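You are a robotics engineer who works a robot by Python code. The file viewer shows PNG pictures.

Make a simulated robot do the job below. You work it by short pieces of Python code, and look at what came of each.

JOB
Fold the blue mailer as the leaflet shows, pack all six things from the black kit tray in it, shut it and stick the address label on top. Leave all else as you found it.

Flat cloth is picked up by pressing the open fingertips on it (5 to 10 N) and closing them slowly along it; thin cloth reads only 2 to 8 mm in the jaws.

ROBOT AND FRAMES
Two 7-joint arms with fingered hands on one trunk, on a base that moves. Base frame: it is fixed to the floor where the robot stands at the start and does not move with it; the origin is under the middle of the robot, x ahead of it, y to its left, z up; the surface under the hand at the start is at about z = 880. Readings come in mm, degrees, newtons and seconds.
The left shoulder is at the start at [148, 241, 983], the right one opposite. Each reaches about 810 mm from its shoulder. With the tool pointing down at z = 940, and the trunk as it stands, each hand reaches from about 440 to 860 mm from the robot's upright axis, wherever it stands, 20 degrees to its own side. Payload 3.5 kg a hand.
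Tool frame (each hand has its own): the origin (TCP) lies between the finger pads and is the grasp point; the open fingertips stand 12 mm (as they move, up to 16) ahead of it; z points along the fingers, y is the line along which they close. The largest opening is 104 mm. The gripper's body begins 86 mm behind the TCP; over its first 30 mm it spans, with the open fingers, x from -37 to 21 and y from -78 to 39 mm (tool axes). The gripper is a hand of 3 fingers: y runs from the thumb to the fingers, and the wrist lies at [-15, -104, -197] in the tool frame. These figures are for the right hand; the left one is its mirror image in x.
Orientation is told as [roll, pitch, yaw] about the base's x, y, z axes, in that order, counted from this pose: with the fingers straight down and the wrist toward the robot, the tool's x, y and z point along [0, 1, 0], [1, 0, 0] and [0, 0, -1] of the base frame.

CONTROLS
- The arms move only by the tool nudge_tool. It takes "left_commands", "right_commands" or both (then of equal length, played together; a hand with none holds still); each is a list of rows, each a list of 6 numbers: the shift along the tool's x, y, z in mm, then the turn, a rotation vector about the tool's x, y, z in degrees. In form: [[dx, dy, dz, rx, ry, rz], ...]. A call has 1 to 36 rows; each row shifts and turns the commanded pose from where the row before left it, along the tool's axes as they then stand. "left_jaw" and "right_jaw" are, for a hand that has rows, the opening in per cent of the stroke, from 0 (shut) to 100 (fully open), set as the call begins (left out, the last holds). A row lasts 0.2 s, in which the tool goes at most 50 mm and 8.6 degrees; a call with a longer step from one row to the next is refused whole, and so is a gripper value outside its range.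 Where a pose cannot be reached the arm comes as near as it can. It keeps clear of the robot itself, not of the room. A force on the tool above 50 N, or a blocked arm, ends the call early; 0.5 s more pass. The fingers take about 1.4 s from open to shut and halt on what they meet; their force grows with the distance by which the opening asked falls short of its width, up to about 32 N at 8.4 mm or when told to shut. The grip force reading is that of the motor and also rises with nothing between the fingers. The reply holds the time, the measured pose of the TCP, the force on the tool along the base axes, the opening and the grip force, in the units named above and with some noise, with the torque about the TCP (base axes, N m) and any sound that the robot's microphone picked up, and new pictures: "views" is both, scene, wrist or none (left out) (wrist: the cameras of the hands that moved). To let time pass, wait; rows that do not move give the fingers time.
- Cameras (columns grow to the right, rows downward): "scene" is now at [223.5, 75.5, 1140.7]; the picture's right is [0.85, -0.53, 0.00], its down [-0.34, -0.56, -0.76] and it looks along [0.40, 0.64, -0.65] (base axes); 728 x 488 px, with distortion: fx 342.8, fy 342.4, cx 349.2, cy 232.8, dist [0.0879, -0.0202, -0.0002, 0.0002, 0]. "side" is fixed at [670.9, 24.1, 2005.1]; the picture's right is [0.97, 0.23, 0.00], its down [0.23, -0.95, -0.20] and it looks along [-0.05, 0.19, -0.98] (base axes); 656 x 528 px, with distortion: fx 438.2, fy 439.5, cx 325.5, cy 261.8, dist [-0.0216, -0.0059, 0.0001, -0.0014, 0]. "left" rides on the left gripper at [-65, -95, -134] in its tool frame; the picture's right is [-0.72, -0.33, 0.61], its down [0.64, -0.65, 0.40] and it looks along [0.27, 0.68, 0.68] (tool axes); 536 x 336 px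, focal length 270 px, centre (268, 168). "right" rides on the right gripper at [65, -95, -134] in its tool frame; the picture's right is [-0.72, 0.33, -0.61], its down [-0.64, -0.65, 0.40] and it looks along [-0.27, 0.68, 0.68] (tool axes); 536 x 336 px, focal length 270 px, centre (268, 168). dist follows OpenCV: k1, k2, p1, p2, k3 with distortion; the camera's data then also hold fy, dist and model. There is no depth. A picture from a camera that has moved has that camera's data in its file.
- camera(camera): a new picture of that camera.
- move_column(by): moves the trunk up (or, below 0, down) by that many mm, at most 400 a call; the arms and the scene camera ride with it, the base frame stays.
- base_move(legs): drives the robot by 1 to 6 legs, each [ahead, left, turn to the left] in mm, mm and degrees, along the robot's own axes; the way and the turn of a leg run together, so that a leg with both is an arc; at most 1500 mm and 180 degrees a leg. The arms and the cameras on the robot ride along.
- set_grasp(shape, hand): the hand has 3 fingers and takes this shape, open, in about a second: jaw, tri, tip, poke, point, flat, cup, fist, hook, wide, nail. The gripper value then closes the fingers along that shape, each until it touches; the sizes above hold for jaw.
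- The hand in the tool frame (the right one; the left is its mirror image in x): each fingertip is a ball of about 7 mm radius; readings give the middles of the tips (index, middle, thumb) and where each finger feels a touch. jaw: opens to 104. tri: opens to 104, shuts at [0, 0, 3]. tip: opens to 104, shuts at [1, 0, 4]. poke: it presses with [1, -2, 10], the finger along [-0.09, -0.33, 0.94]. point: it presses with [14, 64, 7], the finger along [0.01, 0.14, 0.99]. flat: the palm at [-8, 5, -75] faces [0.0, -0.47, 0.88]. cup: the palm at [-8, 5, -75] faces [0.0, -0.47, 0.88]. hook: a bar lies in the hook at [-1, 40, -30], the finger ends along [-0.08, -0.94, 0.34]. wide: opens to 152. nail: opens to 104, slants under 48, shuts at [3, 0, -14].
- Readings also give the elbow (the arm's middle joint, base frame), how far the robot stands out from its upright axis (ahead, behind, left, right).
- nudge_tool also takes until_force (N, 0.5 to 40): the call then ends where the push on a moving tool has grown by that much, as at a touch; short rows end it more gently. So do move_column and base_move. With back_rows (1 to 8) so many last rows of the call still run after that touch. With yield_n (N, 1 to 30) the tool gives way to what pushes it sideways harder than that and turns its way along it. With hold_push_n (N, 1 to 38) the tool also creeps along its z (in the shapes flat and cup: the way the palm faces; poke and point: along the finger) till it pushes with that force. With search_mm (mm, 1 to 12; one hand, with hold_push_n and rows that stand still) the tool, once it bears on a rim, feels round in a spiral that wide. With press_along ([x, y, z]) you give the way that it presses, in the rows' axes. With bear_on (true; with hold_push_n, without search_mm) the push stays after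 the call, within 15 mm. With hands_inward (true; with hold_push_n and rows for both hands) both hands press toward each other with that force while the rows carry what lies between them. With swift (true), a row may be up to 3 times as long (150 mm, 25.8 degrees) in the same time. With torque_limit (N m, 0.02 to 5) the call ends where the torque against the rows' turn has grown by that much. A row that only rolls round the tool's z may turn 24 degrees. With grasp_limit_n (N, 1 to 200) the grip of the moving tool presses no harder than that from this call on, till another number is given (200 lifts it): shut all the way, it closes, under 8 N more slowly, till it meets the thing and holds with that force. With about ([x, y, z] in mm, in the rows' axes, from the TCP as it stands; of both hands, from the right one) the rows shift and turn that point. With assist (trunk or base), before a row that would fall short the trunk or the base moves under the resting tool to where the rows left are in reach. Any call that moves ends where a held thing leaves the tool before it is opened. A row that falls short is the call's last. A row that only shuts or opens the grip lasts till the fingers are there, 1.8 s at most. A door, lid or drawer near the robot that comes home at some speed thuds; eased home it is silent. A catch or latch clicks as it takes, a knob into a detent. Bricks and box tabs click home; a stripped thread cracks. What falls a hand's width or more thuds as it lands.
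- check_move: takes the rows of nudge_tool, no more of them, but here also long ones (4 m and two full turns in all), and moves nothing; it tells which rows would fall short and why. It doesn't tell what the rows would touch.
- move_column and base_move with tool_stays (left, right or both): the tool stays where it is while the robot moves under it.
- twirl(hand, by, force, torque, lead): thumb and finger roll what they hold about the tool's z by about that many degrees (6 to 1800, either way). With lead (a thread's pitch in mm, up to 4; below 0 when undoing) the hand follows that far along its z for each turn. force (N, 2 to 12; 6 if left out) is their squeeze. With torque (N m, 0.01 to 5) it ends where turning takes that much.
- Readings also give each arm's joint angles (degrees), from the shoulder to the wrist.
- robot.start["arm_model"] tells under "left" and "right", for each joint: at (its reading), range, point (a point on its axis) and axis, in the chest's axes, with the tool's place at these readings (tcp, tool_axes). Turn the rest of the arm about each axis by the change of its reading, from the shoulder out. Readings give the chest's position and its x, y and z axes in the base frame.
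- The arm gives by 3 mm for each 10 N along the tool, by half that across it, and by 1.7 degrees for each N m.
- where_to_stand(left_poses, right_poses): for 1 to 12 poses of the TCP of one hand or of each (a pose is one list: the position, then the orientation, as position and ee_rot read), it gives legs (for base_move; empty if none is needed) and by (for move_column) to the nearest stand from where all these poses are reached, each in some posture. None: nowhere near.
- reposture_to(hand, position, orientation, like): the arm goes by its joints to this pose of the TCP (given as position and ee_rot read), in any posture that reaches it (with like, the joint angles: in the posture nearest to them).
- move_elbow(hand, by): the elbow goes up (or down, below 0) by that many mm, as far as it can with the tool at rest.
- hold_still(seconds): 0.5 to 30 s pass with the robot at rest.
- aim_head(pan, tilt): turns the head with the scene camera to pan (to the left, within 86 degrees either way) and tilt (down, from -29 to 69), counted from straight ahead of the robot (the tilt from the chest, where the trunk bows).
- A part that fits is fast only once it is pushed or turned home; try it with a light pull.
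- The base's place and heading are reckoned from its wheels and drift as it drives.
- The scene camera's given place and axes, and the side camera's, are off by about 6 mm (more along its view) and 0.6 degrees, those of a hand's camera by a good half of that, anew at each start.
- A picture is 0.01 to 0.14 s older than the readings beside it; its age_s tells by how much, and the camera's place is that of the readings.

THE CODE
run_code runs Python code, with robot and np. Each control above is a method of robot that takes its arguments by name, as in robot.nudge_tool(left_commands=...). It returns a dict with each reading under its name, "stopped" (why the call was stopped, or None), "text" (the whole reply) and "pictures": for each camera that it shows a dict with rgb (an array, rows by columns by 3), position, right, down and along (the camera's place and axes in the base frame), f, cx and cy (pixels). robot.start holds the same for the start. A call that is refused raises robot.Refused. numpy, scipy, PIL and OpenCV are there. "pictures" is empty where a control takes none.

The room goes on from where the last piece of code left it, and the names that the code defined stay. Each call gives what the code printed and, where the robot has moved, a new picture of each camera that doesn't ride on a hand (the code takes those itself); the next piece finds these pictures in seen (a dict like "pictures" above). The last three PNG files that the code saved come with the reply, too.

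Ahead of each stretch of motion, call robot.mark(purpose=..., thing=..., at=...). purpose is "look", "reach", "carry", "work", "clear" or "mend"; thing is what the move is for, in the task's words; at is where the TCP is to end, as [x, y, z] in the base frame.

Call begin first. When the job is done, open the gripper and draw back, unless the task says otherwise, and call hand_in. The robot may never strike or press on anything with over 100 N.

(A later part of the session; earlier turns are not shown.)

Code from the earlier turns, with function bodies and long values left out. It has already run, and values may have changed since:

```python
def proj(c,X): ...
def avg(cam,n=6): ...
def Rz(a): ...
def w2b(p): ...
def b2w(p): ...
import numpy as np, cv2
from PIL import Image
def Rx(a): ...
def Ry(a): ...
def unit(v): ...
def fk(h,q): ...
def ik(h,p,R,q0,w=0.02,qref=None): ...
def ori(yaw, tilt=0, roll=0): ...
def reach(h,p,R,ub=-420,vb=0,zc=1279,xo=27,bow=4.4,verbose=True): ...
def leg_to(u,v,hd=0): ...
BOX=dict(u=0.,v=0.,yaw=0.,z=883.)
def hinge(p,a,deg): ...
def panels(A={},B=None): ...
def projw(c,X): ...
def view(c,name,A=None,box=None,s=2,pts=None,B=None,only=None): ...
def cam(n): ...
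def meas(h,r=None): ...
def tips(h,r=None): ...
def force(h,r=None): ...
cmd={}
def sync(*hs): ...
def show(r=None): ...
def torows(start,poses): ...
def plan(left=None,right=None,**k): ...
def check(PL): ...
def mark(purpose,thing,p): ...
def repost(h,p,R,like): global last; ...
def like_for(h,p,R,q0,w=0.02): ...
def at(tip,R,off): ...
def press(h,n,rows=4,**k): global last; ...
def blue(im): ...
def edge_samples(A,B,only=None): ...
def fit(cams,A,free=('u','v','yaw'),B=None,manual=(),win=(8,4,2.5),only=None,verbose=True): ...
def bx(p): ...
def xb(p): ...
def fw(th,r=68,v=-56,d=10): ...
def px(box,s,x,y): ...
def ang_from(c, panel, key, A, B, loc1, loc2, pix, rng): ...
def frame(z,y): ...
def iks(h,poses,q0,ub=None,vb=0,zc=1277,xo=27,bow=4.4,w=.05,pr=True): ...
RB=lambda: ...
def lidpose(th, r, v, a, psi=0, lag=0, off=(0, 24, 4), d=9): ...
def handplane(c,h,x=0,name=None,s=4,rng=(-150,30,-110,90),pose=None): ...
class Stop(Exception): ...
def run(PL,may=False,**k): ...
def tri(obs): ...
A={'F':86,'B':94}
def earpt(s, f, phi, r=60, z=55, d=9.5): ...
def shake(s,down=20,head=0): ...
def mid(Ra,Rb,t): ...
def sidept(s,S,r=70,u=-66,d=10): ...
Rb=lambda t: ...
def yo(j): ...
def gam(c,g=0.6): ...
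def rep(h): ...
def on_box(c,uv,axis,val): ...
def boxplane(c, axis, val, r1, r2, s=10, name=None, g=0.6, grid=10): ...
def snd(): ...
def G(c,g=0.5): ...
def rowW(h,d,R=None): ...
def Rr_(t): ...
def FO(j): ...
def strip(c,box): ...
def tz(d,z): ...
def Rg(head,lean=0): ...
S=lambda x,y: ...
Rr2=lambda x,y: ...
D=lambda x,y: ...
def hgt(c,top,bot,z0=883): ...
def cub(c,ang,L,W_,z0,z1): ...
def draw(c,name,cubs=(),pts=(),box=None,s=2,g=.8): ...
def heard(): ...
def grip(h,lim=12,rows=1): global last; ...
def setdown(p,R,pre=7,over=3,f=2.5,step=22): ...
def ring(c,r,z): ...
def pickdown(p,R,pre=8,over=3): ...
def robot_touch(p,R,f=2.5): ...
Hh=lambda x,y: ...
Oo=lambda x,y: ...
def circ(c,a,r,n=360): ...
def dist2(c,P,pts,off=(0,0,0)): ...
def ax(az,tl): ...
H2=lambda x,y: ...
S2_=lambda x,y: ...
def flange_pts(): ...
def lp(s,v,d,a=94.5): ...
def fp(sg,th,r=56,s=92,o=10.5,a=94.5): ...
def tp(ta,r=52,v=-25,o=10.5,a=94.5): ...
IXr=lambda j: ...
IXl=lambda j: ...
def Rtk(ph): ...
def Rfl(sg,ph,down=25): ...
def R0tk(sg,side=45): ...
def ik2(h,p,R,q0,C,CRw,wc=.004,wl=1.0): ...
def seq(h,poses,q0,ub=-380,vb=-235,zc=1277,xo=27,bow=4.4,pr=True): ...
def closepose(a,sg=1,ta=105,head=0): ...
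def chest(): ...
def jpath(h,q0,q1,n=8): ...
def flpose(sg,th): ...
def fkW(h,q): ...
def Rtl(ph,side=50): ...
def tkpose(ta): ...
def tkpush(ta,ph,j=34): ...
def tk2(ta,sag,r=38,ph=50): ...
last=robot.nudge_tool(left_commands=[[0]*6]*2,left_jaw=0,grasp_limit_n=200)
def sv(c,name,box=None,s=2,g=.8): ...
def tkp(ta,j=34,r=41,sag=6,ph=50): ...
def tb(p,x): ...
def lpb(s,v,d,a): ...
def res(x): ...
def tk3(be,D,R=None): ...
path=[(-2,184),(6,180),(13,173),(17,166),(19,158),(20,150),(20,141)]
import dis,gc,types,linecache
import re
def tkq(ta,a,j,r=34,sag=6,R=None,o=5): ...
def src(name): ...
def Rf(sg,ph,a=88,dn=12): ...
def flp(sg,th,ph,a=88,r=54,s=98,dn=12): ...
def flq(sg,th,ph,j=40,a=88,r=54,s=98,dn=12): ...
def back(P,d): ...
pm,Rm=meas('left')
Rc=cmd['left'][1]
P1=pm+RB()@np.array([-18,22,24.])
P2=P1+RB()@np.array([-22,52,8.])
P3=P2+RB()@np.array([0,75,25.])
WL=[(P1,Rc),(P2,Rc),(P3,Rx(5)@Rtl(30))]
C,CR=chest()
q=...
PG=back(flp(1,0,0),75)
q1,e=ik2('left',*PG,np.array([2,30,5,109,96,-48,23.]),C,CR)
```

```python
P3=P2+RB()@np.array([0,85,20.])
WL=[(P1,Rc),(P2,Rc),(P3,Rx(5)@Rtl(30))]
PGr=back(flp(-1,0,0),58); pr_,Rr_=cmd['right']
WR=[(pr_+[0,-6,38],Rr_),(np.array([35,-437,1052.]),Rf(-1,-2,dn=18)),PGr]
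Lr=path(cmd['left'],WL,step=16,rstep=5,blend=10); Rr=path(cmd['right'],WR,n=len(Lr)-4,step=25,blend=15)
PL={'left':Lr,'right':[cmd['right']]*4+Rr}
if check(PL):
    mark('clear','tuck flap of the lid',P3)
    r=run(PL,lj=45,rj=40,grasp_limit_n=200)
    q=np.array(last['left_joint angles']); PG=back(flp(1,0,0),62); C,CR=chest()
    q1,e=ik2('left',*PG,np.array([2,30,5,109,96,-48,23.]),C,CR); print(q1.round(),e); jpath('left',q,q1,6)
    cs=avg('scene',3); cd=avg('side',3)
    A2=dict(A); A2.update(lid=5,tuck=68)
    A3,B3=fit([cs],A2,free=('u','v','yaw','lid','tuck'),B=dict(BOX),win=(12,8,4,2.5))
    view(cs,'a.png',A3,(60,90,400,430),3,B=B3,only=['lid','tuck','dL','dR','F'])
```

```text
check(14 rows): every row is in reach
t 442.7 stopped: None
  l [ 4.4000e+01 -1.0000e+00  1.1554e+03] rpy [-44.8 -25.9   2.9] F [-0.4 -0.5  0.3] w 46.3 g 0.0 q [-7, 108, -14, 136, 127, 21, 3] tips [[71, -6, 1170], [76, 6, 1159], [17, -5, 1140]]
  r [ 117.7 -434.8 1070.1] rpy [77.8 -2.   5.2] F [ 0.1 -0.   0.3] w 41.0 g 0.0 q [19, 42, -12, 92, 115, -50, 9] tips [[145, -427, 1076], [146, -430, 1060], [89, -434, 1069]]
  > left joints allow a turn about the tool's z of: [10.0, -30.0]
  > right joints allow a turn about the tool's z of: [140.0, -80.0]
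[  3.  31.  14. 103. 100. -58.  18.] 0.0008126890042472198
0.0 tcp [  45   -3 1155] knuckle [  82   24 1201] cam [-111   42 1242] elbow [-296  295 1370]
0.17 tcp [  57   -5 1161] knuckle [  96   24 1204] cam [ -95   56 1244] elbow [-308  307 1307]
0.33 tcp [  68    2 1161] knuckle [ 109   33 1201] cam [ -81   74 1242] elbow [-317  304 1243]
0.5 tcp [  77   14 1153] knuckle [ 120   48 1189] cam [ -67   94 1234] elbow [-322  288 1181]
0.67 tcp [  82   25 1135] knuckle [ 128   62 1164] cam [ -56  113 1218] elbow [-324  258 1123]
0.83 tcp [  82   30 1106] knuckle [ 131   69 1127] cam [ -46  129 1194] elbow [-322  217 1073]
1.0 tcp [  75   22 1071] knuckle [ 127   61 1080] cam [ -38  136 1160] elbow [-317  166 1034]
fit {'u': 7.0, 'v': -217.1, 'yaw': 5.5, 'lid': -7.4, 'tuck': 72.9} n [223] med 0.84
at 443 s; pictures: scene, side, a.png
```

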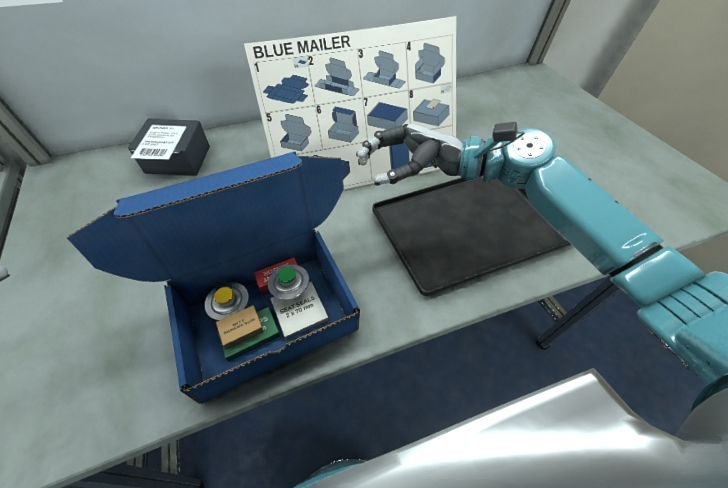

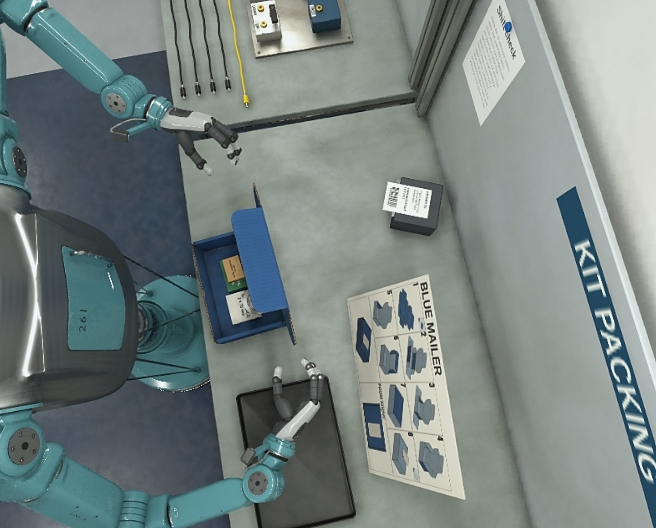

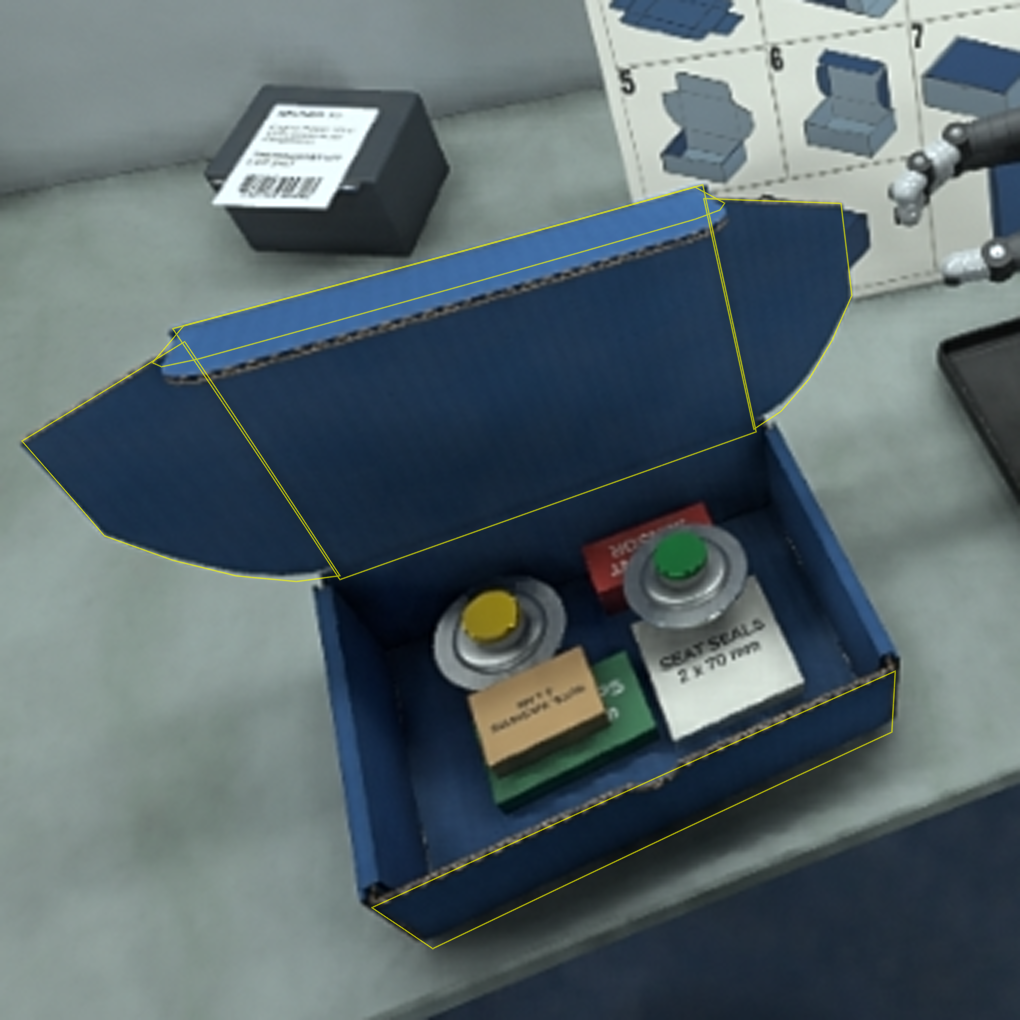

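```python
BOX.update(u=8.5,v=-216,yaw=5.3)
PG=back(flp(1,0,0,a=100),62); C,CR=chest()
q1,e=ik2('left',*PG,np.array([2,30,5,109,96,-48,23.]),C,CR); print(q1.round(),e)
mark('reach','left dust flap',PG[0])
repost('left',PG[0],PG[1],[float(x) for x in q1])
cs=avg('scene',3); cl=avg('left',3); cr=avg('right',3)
A2=dict(A); A2.update(lid=-6.5,tuck=81)
for cams in ([cs],[cl],[cr],[cs,cl,cr]):
    A3,B3=fit(cams,A2,free=('u','v','yaw','lid','tuck') if len(cams)>1 else ('u','v','lid'),B=dict(BOX))
view(cs,'a.png',A3,(40,120,400,430),3,B=B3,only=['lid','tuck','dL','dR','F'])
view(cl,'b.png',A3,None,2,B=B3,only=['lid','tuck','dL','dR','F']); view(cr,'c.png',A3,None,2,B=B3,only=['lid','tuck','dL','dR','F'])
```

```text
[  8.  37.   8. 100.  96. -59.  33.] 0.0007208788711099317
t 444.9 stopped: None
  l [  95.9   22.9 1069.2] rpy [-78.1  10.    5.2] F [-0.  -1.5  0.1] w 46.3 g 0.1 q [8, 53, -7, 100, 114, -42, 27] tips [[127, 21, 1069], [124, 24, 1052], [66, 17, 1075]]
  r [ 117.6 -435.  1070. ] rpy [77.8 -2.   5.2] F [-0.1  0.3  0.4] w 41.0 g 0.0 q [19, 42, -12, 92, 115, -50, 9] tips [[145, -427, 1076], [146, -430, 1060], [89, -434, 1069]]
fit {'u': 7.2, 'v': -216.4, 'lid': -7.4} n [224] med 0.98
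fit {'u': 13.1, 'v': -228.3, 'lid': -42.2} n [34] med 0.44
fit {'u': 20.5, 'v': -207.9, 'lid': -0.7} n [59] med 0.48
fit {'u': 8.2, 'v': -216.6, 'yaw': 5.4, 'lid': -6.9, 'tuck': 73.0} n [223, 32, 42] med 1.12
at 445 s; pictures: scene, side, a.png, b.png, c.png
```

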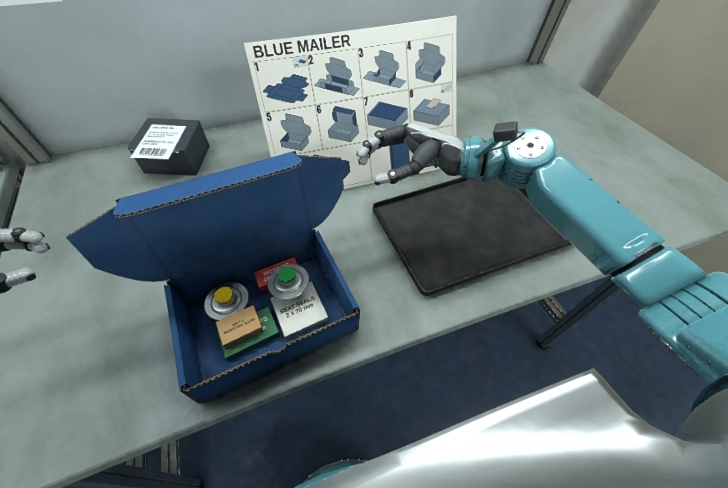

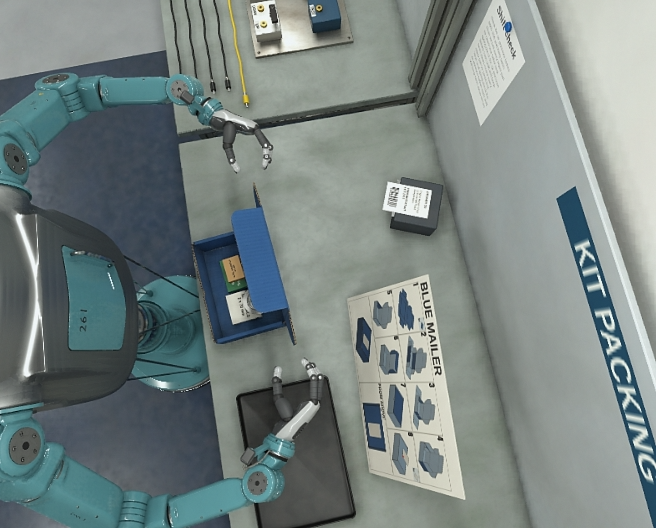

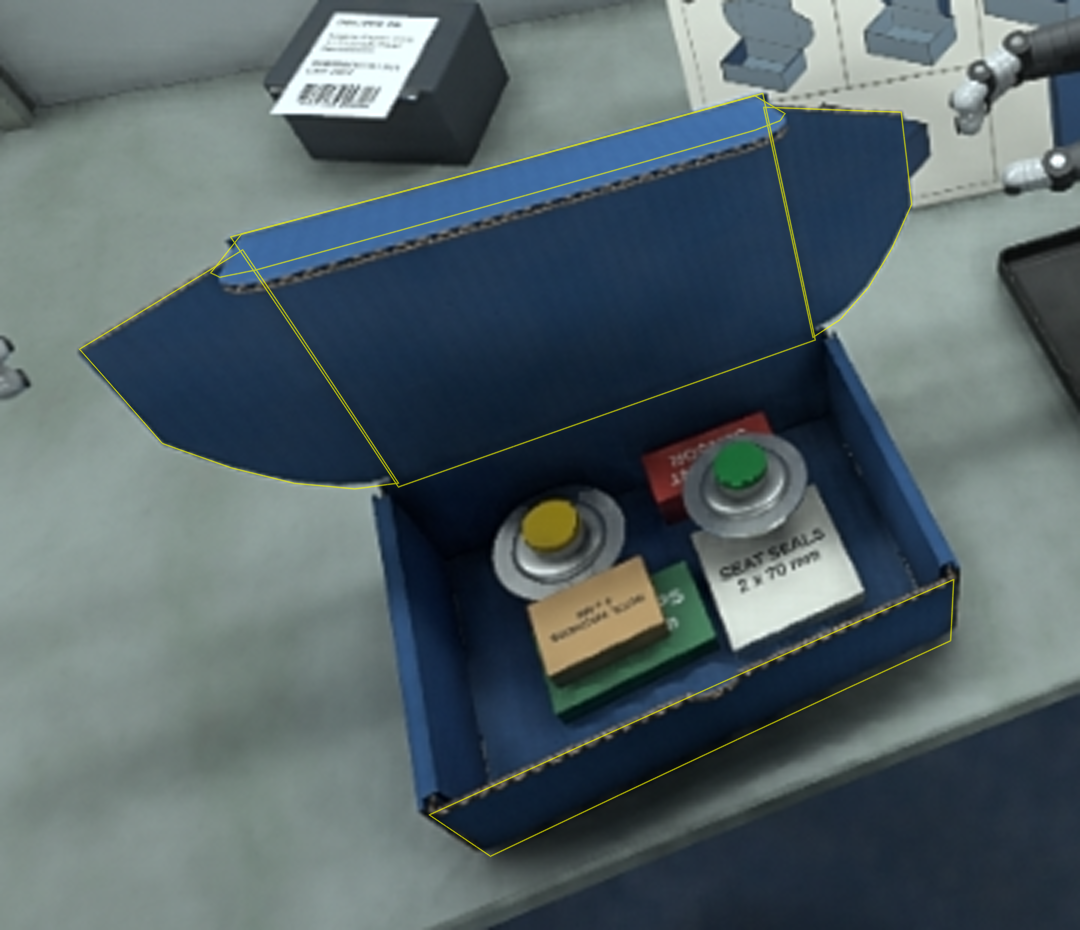

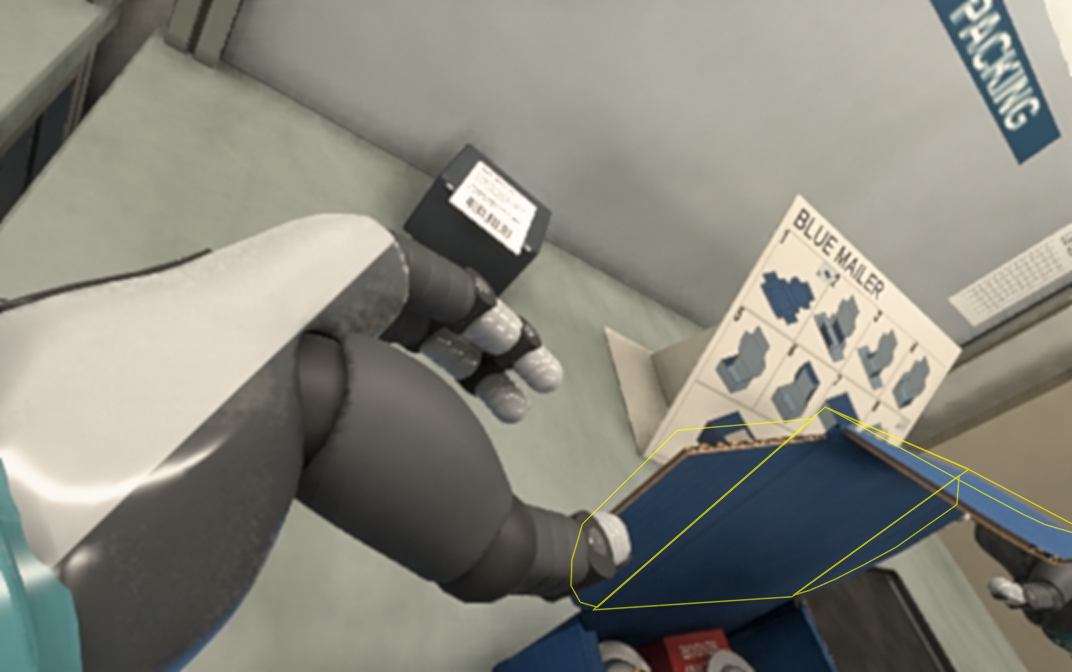

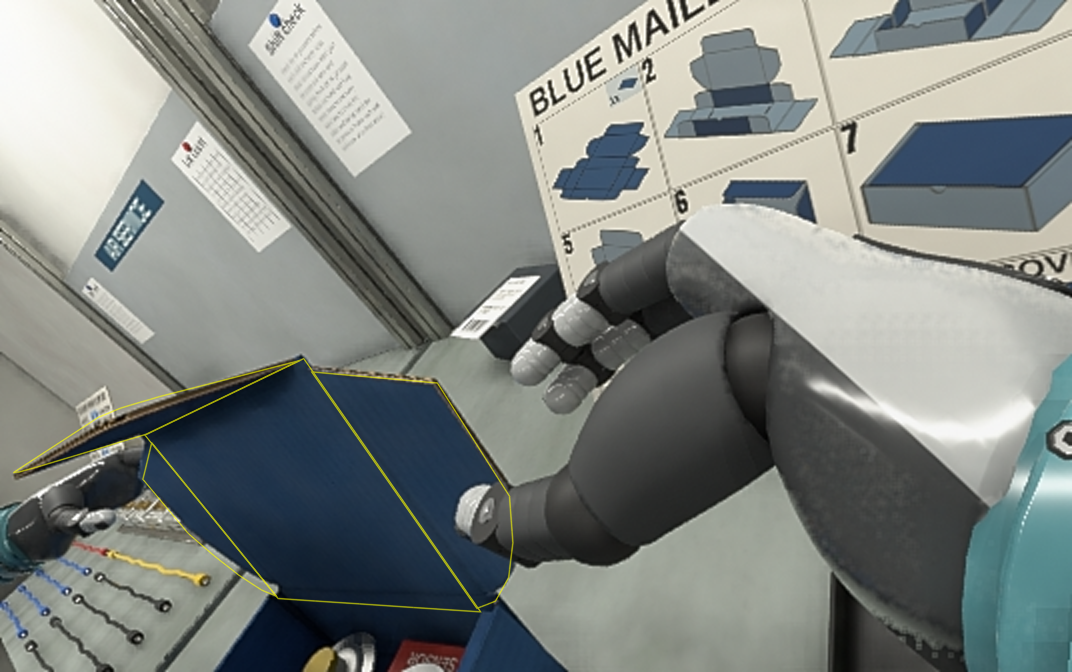

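```python
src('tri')
cd=avg('side',3)
sv(cd,'b.png',box=(220,170,320,370),s=5)
fb=(0,0,536,336); bs=(40,120,400,430)
for nm,o in (('Lcorner',[(cs,px(bs,3,80,348)),(cl,px(fb,2,685,449))]),('Lcrease',[(cs,px(bs,3,232,238)),(cl,px(fb,2,835,425))]),('Lcrease r',[(cs,px(bs,3,232,238)),(cr,px(fb,2,145,433))]),('Rcorner',[(cs,px(bs,3,902,112)),(cr,px(fb,2,438,381))]),('Rcrease',[(cs,px(bs,3,765,95)),(cr,px(fb,2,303,357))])):
    t_=tri(o); p_=t_[0] if isinstance(t_,tuple) else t_
    print(nm,t_, xb(b2w(p_)).round(1))
print(xb(fp(1,0,70,127,0,101)),xb(lp(158.5,113,0,101)))
```

```text
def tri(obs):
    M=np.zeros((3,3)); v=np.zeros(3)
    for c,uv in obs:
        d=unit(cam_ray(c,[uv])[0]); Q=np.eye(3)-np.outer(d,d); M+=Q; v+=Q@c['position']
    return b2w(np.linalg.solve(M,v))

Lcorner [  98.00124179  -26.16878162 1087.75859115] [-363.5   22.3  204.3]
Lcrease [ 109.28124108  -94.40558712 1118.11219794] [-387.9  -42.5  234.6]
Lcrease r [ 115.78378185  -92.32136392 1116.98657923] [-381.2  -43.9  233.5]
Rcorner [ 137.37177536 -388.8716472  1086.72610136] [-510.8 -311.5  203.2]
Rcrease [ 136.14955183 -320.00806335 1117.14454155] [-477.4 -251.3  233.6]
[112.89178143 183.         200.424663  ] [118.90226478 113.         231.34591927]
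at 445 s; pictures: b.png
```

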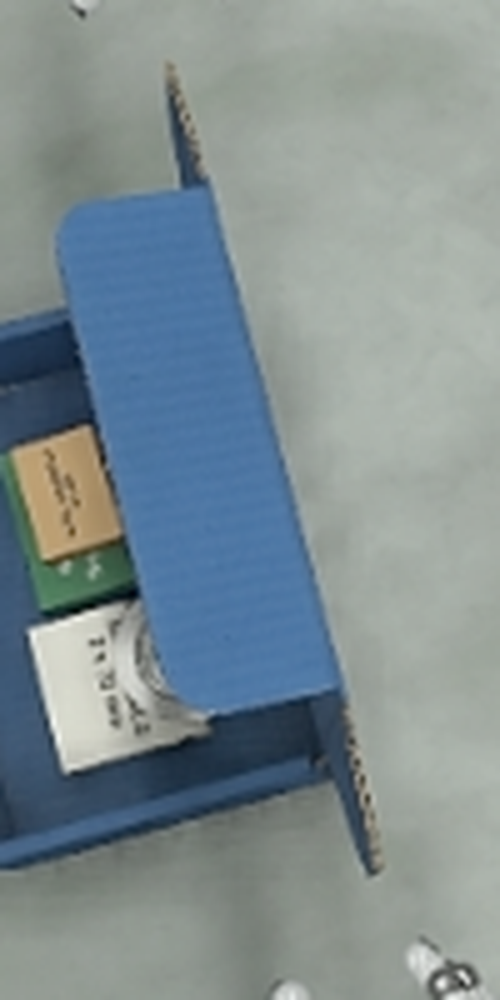

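```python
BOX.update(u=8.3,v=-216.4,yaw=5.4); aL=100.5
OFF={1:RB()@np.array([-3,-1,0.]),-1:np.zeros(3)}
def FP(sg,th,ph):
    p,R=flp(sg,th,ph,a=aL); return (p+OFF[sg],R)
def FQ(sg,th,ph,j=26):
    p,R=flq(sg,th,ph,j=j,a=aL); return (p+OFF[sg],R)
S0={sg:[back(FP(sg,0,0),22),FP(sg,0,0)] for sg in (1,-1)}
S1={sg:[FP(sg,t,p) for t,p in ((10,12),(20,23),(30,33),(42,42))] for sg in (1,-1)}
S2_={sg:[FP(sg,t,p) for t,p in ((54,44),(65,44),(76,44))] for sg in (1,-1)}
S3={sg:[FQ(sg,t,p) for t,p in ((84,43),(100,40),(113,37),(126,34))] for sg in (1,-1)}
PL=plan(left=S0[1]+S1[1]+S2_[1]+S3[1],right=S0[-1]+S1[-1]+S2_[-1]+S3[-1],step=12,rstep=5); check(PL)
for h,sg in (('left',1),('right',-1)): _=seq(h,[S0[sg][-1],S1[sg][-1],S2_[sg][-1],S3[sg][-1]],last[h+'_joint angles'],zc=1291)
```

```text
check(25 rows): left hand would fall short: row 21 (row 21: joint 4 at its end (1 is at the shoulder); short by 9.0 mm and 0.0 degrees; another posture of the arm reaches the last pose; with assist the robot looks for a place from which the rows are in reach)
[  8  40  -5 107  92 -45  40] 0.0 elbow [-291  198 1060] wrist [ -19  148 1101]
[-11  13  -7 141  -1 -54  97] 0.0 elbow [-385   69  998] wrist [-146    2 1127]
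[-11  15 -18 143 -16 -58 108] 0.7 elbow [-384   75  999] wrist [-162  -34 1130]
[ -7  16 -23 142 -10 -57 105] 0.0 elbow [-365   80  997] wrist [-157  -51 1132]
[ 25  33 -15  93  95 -53  32] 0.0 elbow [-218 -634 1058] wrist [  53 -580 1101]
[ -1  15 -12 133   9 -54  91] 0.0 elbow [-331 -548  995] wrist [-100 -460 1127]
[ -1  16 -20 137  -4 -57 101] 0.0 elbow [-336 -549  996] wrist [-122 -428 1131]
[  2  18 -26 136   2 -55 100] 0.0 elbow [-317 -557  998] wrist [-120 -411 1132]
at 445 s; pictures: scene, side
```

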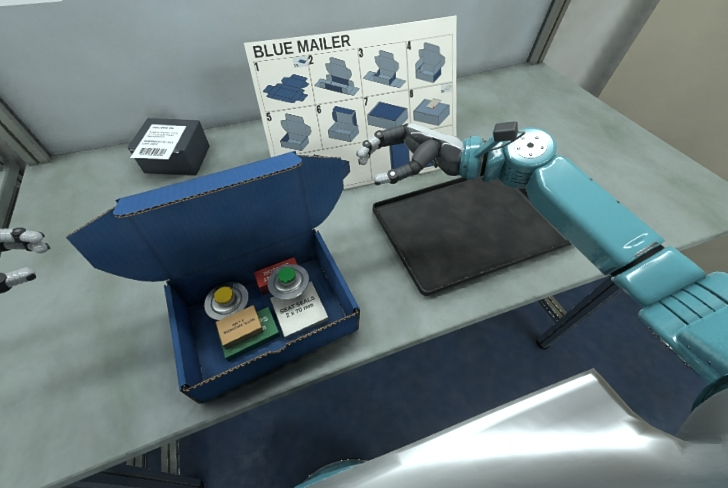

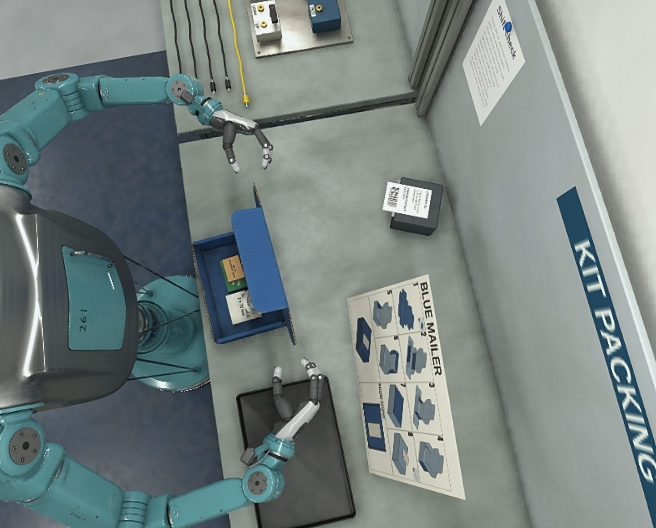

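```python
def FP(sg,th,ph):
    p,R=flp(sg,th,ph,a=aL,dn=4); return (p+OFF[sg],R)
def FQ(sg,th,ph,j=26):
    p,R=flq(sg,th,ph,j=j,a=aL,dn=4); return (p+OFF[sg],R)
S0={sg:[back(FP(sg,0,0),24),FP(sg,0,0)] for sg in (1,-1)}
S1={sg:[FP(sg,t,p) for t,p in ((10,12),(20,23),(30,33),(42,42))] for sg in (1,-1)}
S2_={sg:[FP(sg,t,p) for t,p in ((54,44),(65,44),(76,43))] for sg in (1,-1)}
S3={sg:[FQ(sg,t,p) for t,p in ((84,40),(100,38),(113,36),(126,34))] for sg in (1,-1)}
PL=plan(left=S0[1]+S1[1]+S2_[1]+S3[1],right=S0[-1]+S1[-1]+S2_[-1]+S3[-1],step=10,rstep=4)
if check(PL):
    PL=plan(left=S0[1],right=S0[-1],step=15,rstep=4,blend=10)
    mark('reach','dust flaps of the lid',S0[-1][-1][0])
    r=run(PL,lj=26,rj=26)
    cs=avg('scene',2); cl=avg('left',2); cr=avg('right',2)
    sv(cs,'a.png',box=(0,100,440,400),s=3); Image.fromarray(np.vstack([G(cl,.8),G(cr,.8)])).resize((938,1176)).save('c.png')
```

```text
check(31 rows): every row is in reach
t 446.6 stopped: None
  l [  97.4  -37.2 1054.5] rpy [-86.   10.4   5.4] F [ 0.2 -0.4  0.1] w 27.4 g 0.1 q [8, 46, -12, 104, 110, -34, 30] tips [[119, -40, 1056], [116, -38, 1039], [77, -42, 1058]]
  r [ 134.  -377.3 1055.6] rpy [85.9 10.5  5.7] F [-0.6 -0.7 -0.5] w 28.0 g 0.0 q [25, 38, -21, 90, 111, -45, 26] tips [[156, -372, 1057], [151, -373, 1041], [113, -376, 1060]]
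  > left joints allow a turn about the tool's z of: [110.0, -150.0]
  > right joints allow a turn about the tool's z of: [130.0, -80.0]
at 447 s; pictures: scene, side, a.png, c.png
```

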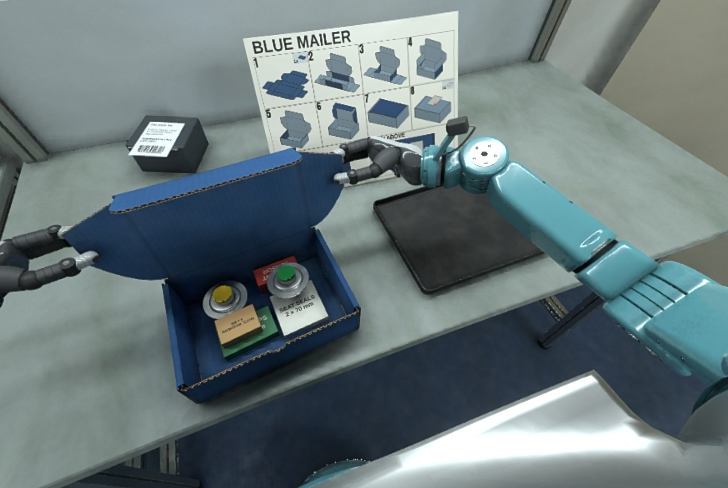

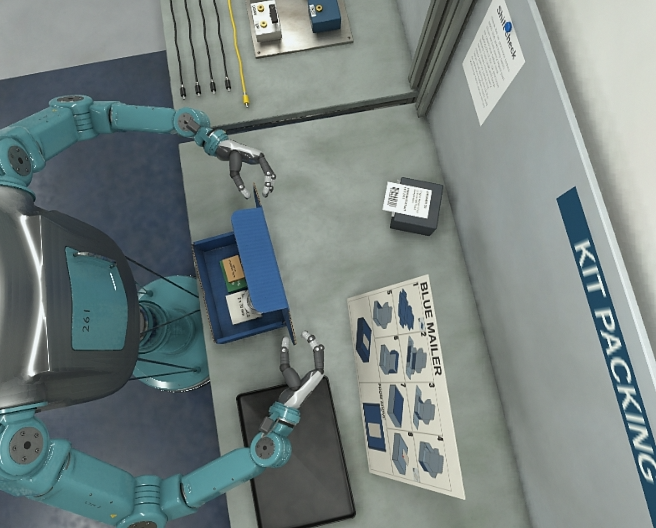

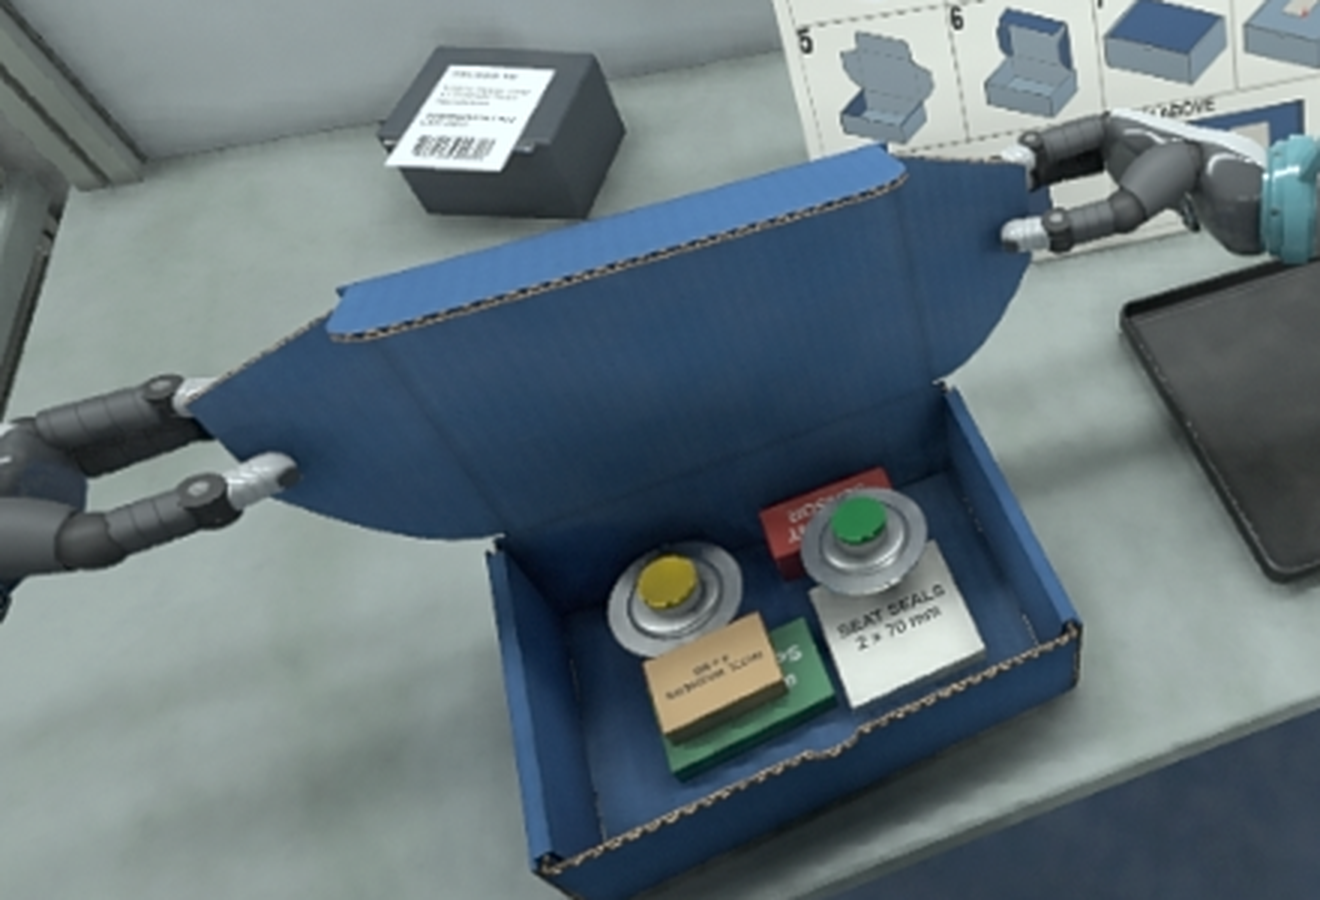

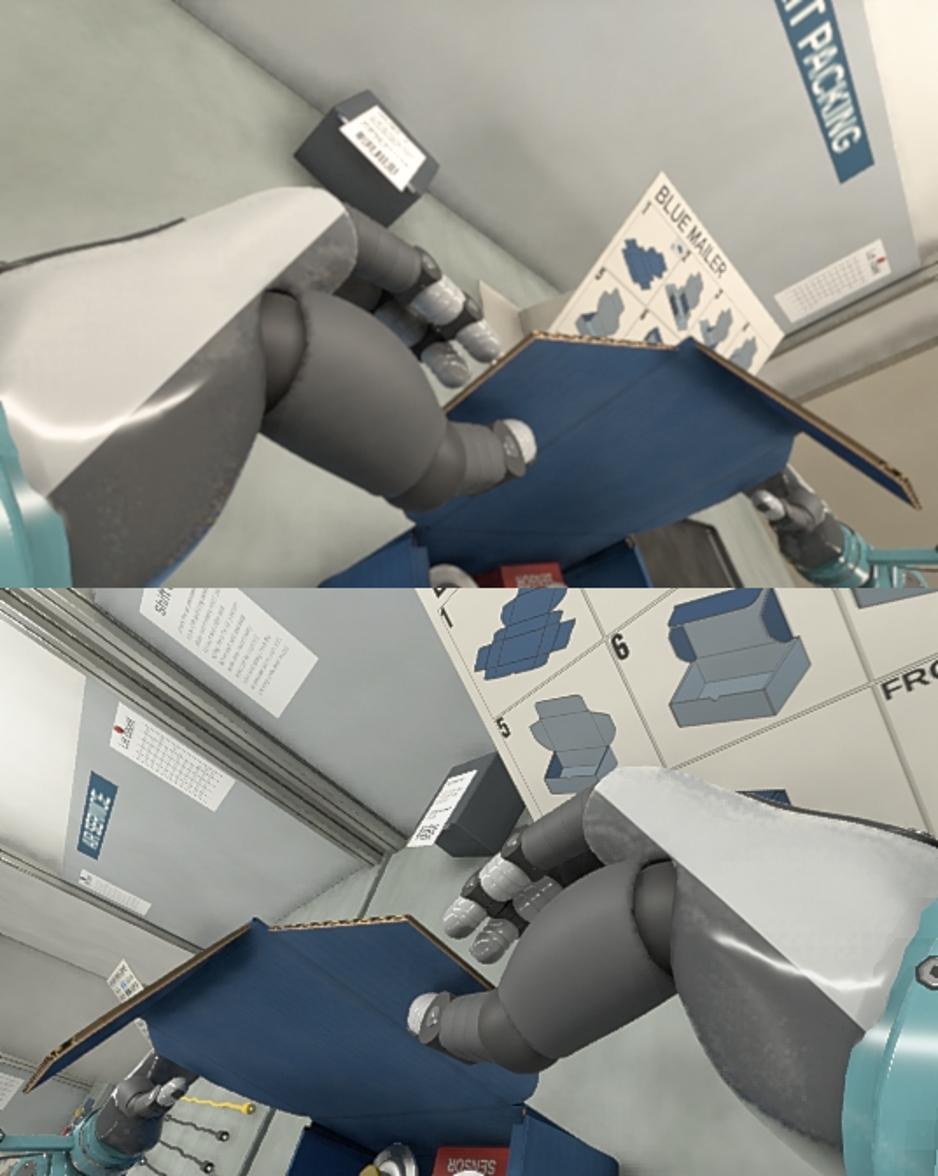

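```python
cd=avg('side',5)
def crop(c,box,s,g=.8): return np.array(Image.fromarray(G(c,g)).crop(box).resize(((box[2]-box[0])*s,(box[3]-box[1])*s),Image.LANCZOS))
Image.fromarray(np.hstack([crop(cd,(230,165,285,225),10),crop(cd,(272,305,327,365),10)])).save('b.png')
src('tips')
for h in ('left','right'):
    T_=tips(h); print(h,[(proj(cd,np.array([w2b(t)]))[0]).round(1) for t in T_])
for sg in (1,-1): print(sg,[proj(cd,np.array([w2b(fp(sg,0,r_,s_,0,aL))]))[0].round(1) for r_,s_ in ((70,127),(70,70),(54,98))])
```

```text
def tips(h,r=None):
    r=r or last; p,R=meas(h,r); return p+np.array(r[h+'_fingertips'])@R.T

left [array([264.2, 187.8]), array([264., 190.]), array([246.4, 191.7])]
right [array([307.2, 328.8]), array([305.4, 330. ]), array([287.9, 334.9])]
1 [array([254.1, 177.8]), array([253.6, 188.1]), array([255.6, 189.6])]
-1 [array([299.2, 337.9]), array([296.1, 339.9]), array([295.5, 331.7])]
at 447 s; pictures: b.png
```

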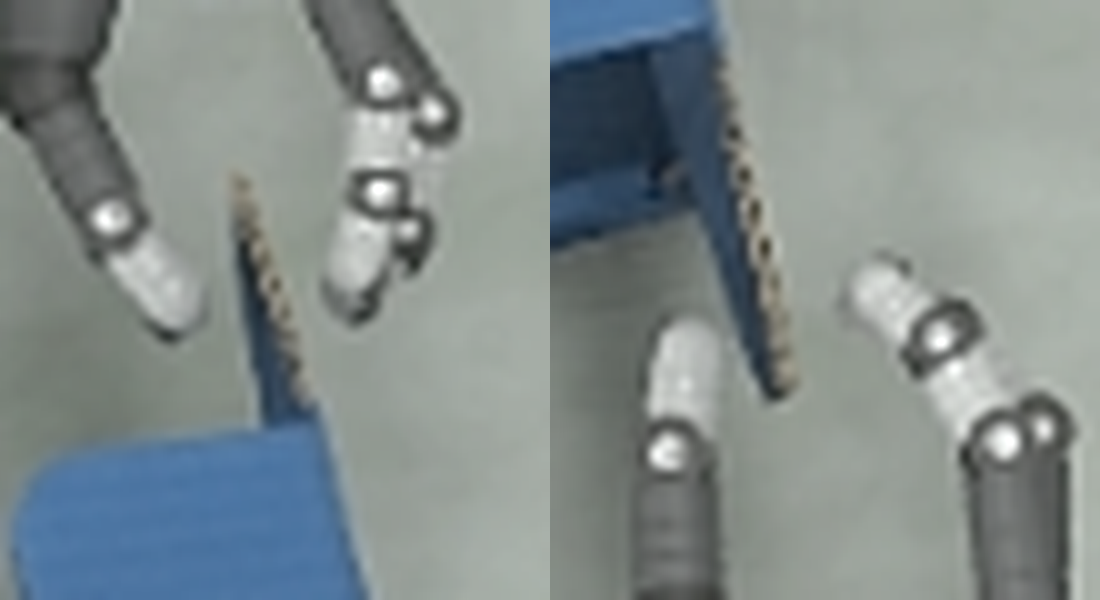

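```python
aL=98.8
S1={sg:[FP(sg,t,p) for t,p in ((10,12),(20,23),(30,33),(42,42))] for sg in (1,-1)}
mark('work','dust flaps of the lid',S1[-1][-1][0])
PL={'left':[FP(1,0,0)]*3,'right':[FP(-1,0,0)]*3}
r=run(PL,lj=0,rj=0,grasp_limit_n=200); print(last['left_moment'],last['right_moment'])
if last['left_grasp_force']>20 and last['right_grasp_force']>20:
    PL=plan(left=S1[1],right=S1[-1],step=8,rstep=4)
    if check(PL):
        r=run(PL); print(last['left_moment'],last['right_moment'])
cs=avg('scene',2); cd=avg('side',3)
sv(cs,'a.png',box=(0,100,440,400),s=3); sv(cd,'b.png',box=(170,160,330,390),s=4)
```

```text
t 447.8 stopped: None
  l [  94.6  -35.9 1055.2] rpy [-86.2   8.9   5.3] F [-0.   1.4 -1.4] w 0.0 g 5.0 q [7, 45, -11, 104, 111, -34, 28] tips [[101, -41, 1061], [98, -40, 1043], [84, -40, 1057]]
  r [ 131.4 -378.3 1056.5] rpy [85.9  8.9  5.6] F [ 0.2 -0.3  0.1] w 0.1 g 4.7 q [24, 37, -20, 91, 111, -45, 24] tips [[137, -373, 1061], [135, -375, 1044], [120, -376, 1058]]
  > left_mean force: [-0.08, 0.04, -0.01]
  > left_touch: [[-5.8, -1.2, 4.8], [11.5, -1.6, 4.5], [0.5, -4.0, 3.1]]
  > right_mean force: [0.13, -0.25, 0.1]
  > right_touch: [[6.6, -1.1, 5.4], [-10.3, 0.2, 3.6], [0.5, -4.0, 3.7]]
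  > left joints allow a turn about the tool's z of: [110.0, -160.0]
  > right joints allow a turn about the tool's z of: [130.0, -80.0]
[0.0, -0.03, 0.0] [0.0, -0.02, 0.0]
at 448 s; pictures: scene, side, a.png, b.png
```

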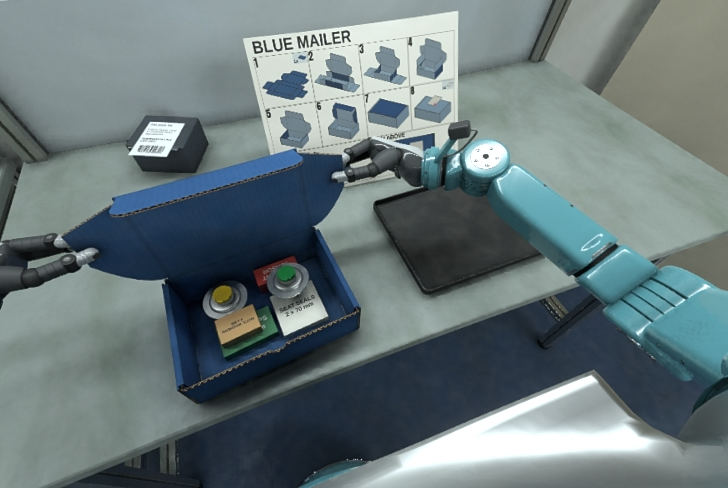

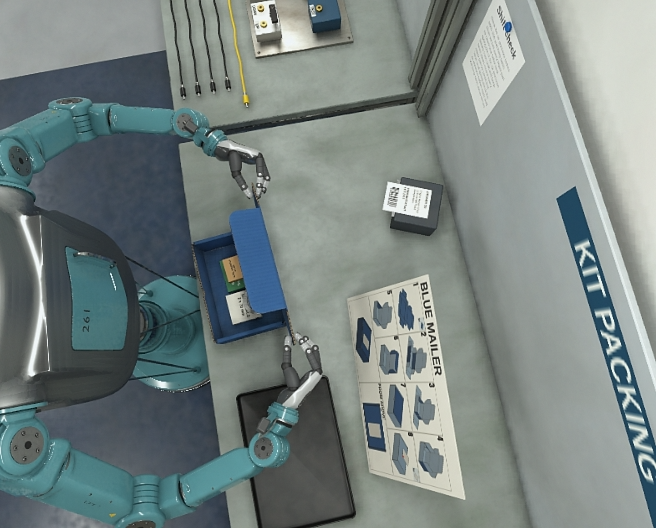

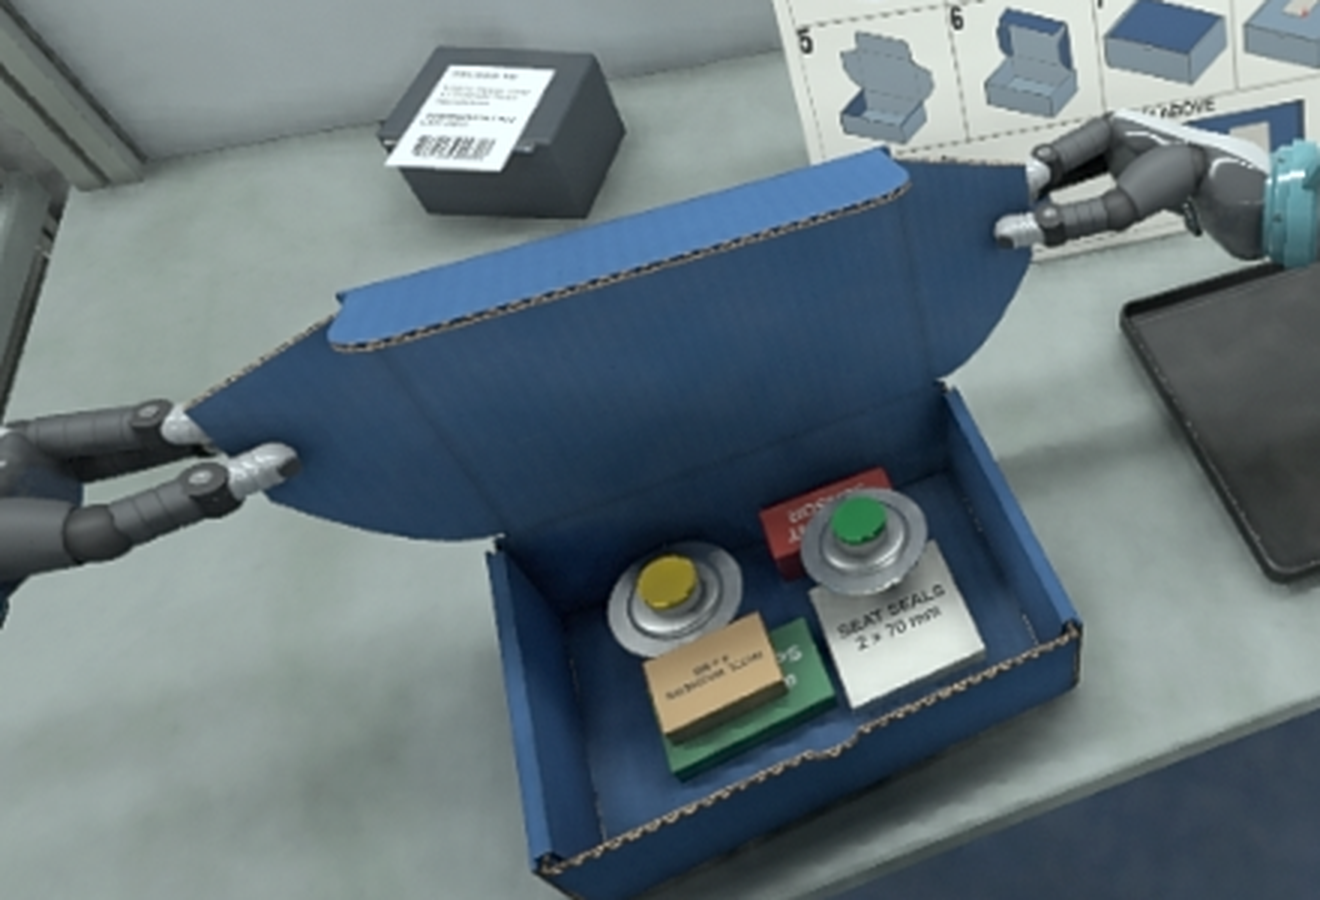

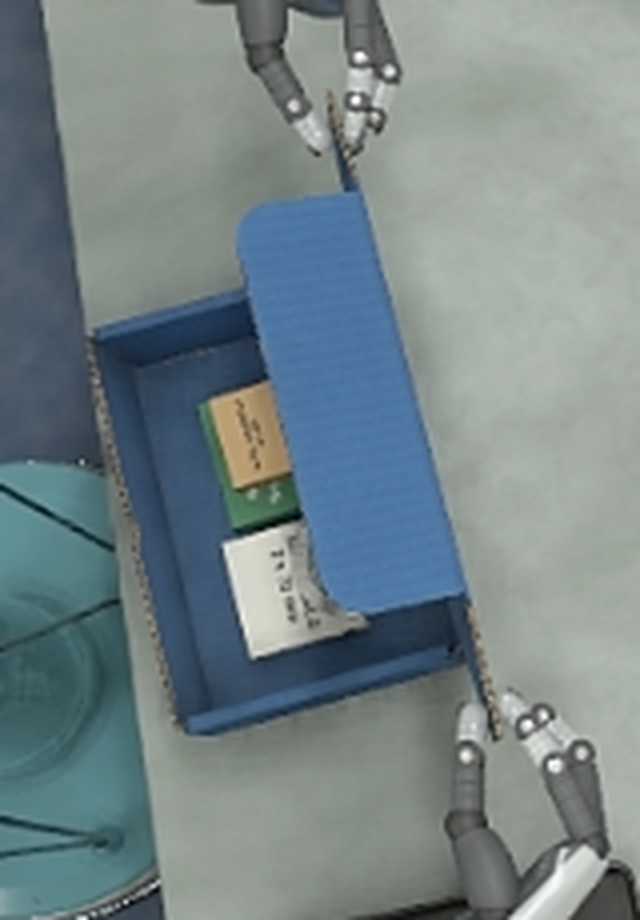

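```python
PL=plan(left=S1[1],right=S1[-1],step=7,rstep=4)
if check(PL):
    r=run(PL,lj=0,rj=0); print(last['left_moment'],last['right_moment'])
cs=avg('scene',2); cd=avg('side',3)
sv(cs,'a.png',box=(0,100,440,400),s=3); sv(cd,'b.png',box=(170,160,330,390),s=4)
```

```text
check(13 rows): every row is in reach
t 450.9 stopped: None
  l [  57.5  -51.6 1062.4] rpy [-80.2   6.1  48.1] F [-0.6  6.9 -1.2] w 0.0 g 32.6 q [-16, 5, -3, 138, 2, -39, 90] tips [[63, -52, 1067], [61, -51, 1051], [54, -59, 1062]]
  r [  90.9 -370.6 1061.8] rpy [ 80.2   6.1 -37. ] F [ 0.7 -6.6 -1. ] w 0.1 g 32.1 q [-6, 12, -8, 131, 11, -40, 89] tips [[97, -369, 1067], [96, -372, 1053], [87, -365, 1064]]
  > left_touch: [[-6.2, -0.7, 4.0], [11.5, -0.2, 4.2], [0.0, -3.1, 2.3]]
  > right_touch: [[6.4, 0.0, 4.7], [-8.3, 1.2, 3.5], [1.2, -3.2, 1.5]]
  > left joints allow a turn about the tool's z of: [310.0, -30.0]
  > right joints allow a turn about the tool's z of: [110.0, -320.0]
[-0.04, -0.03, 0.11] [0.05, 0.02, -0.05]
at 451 s; pictures: scene, side, a.png, b.png
```

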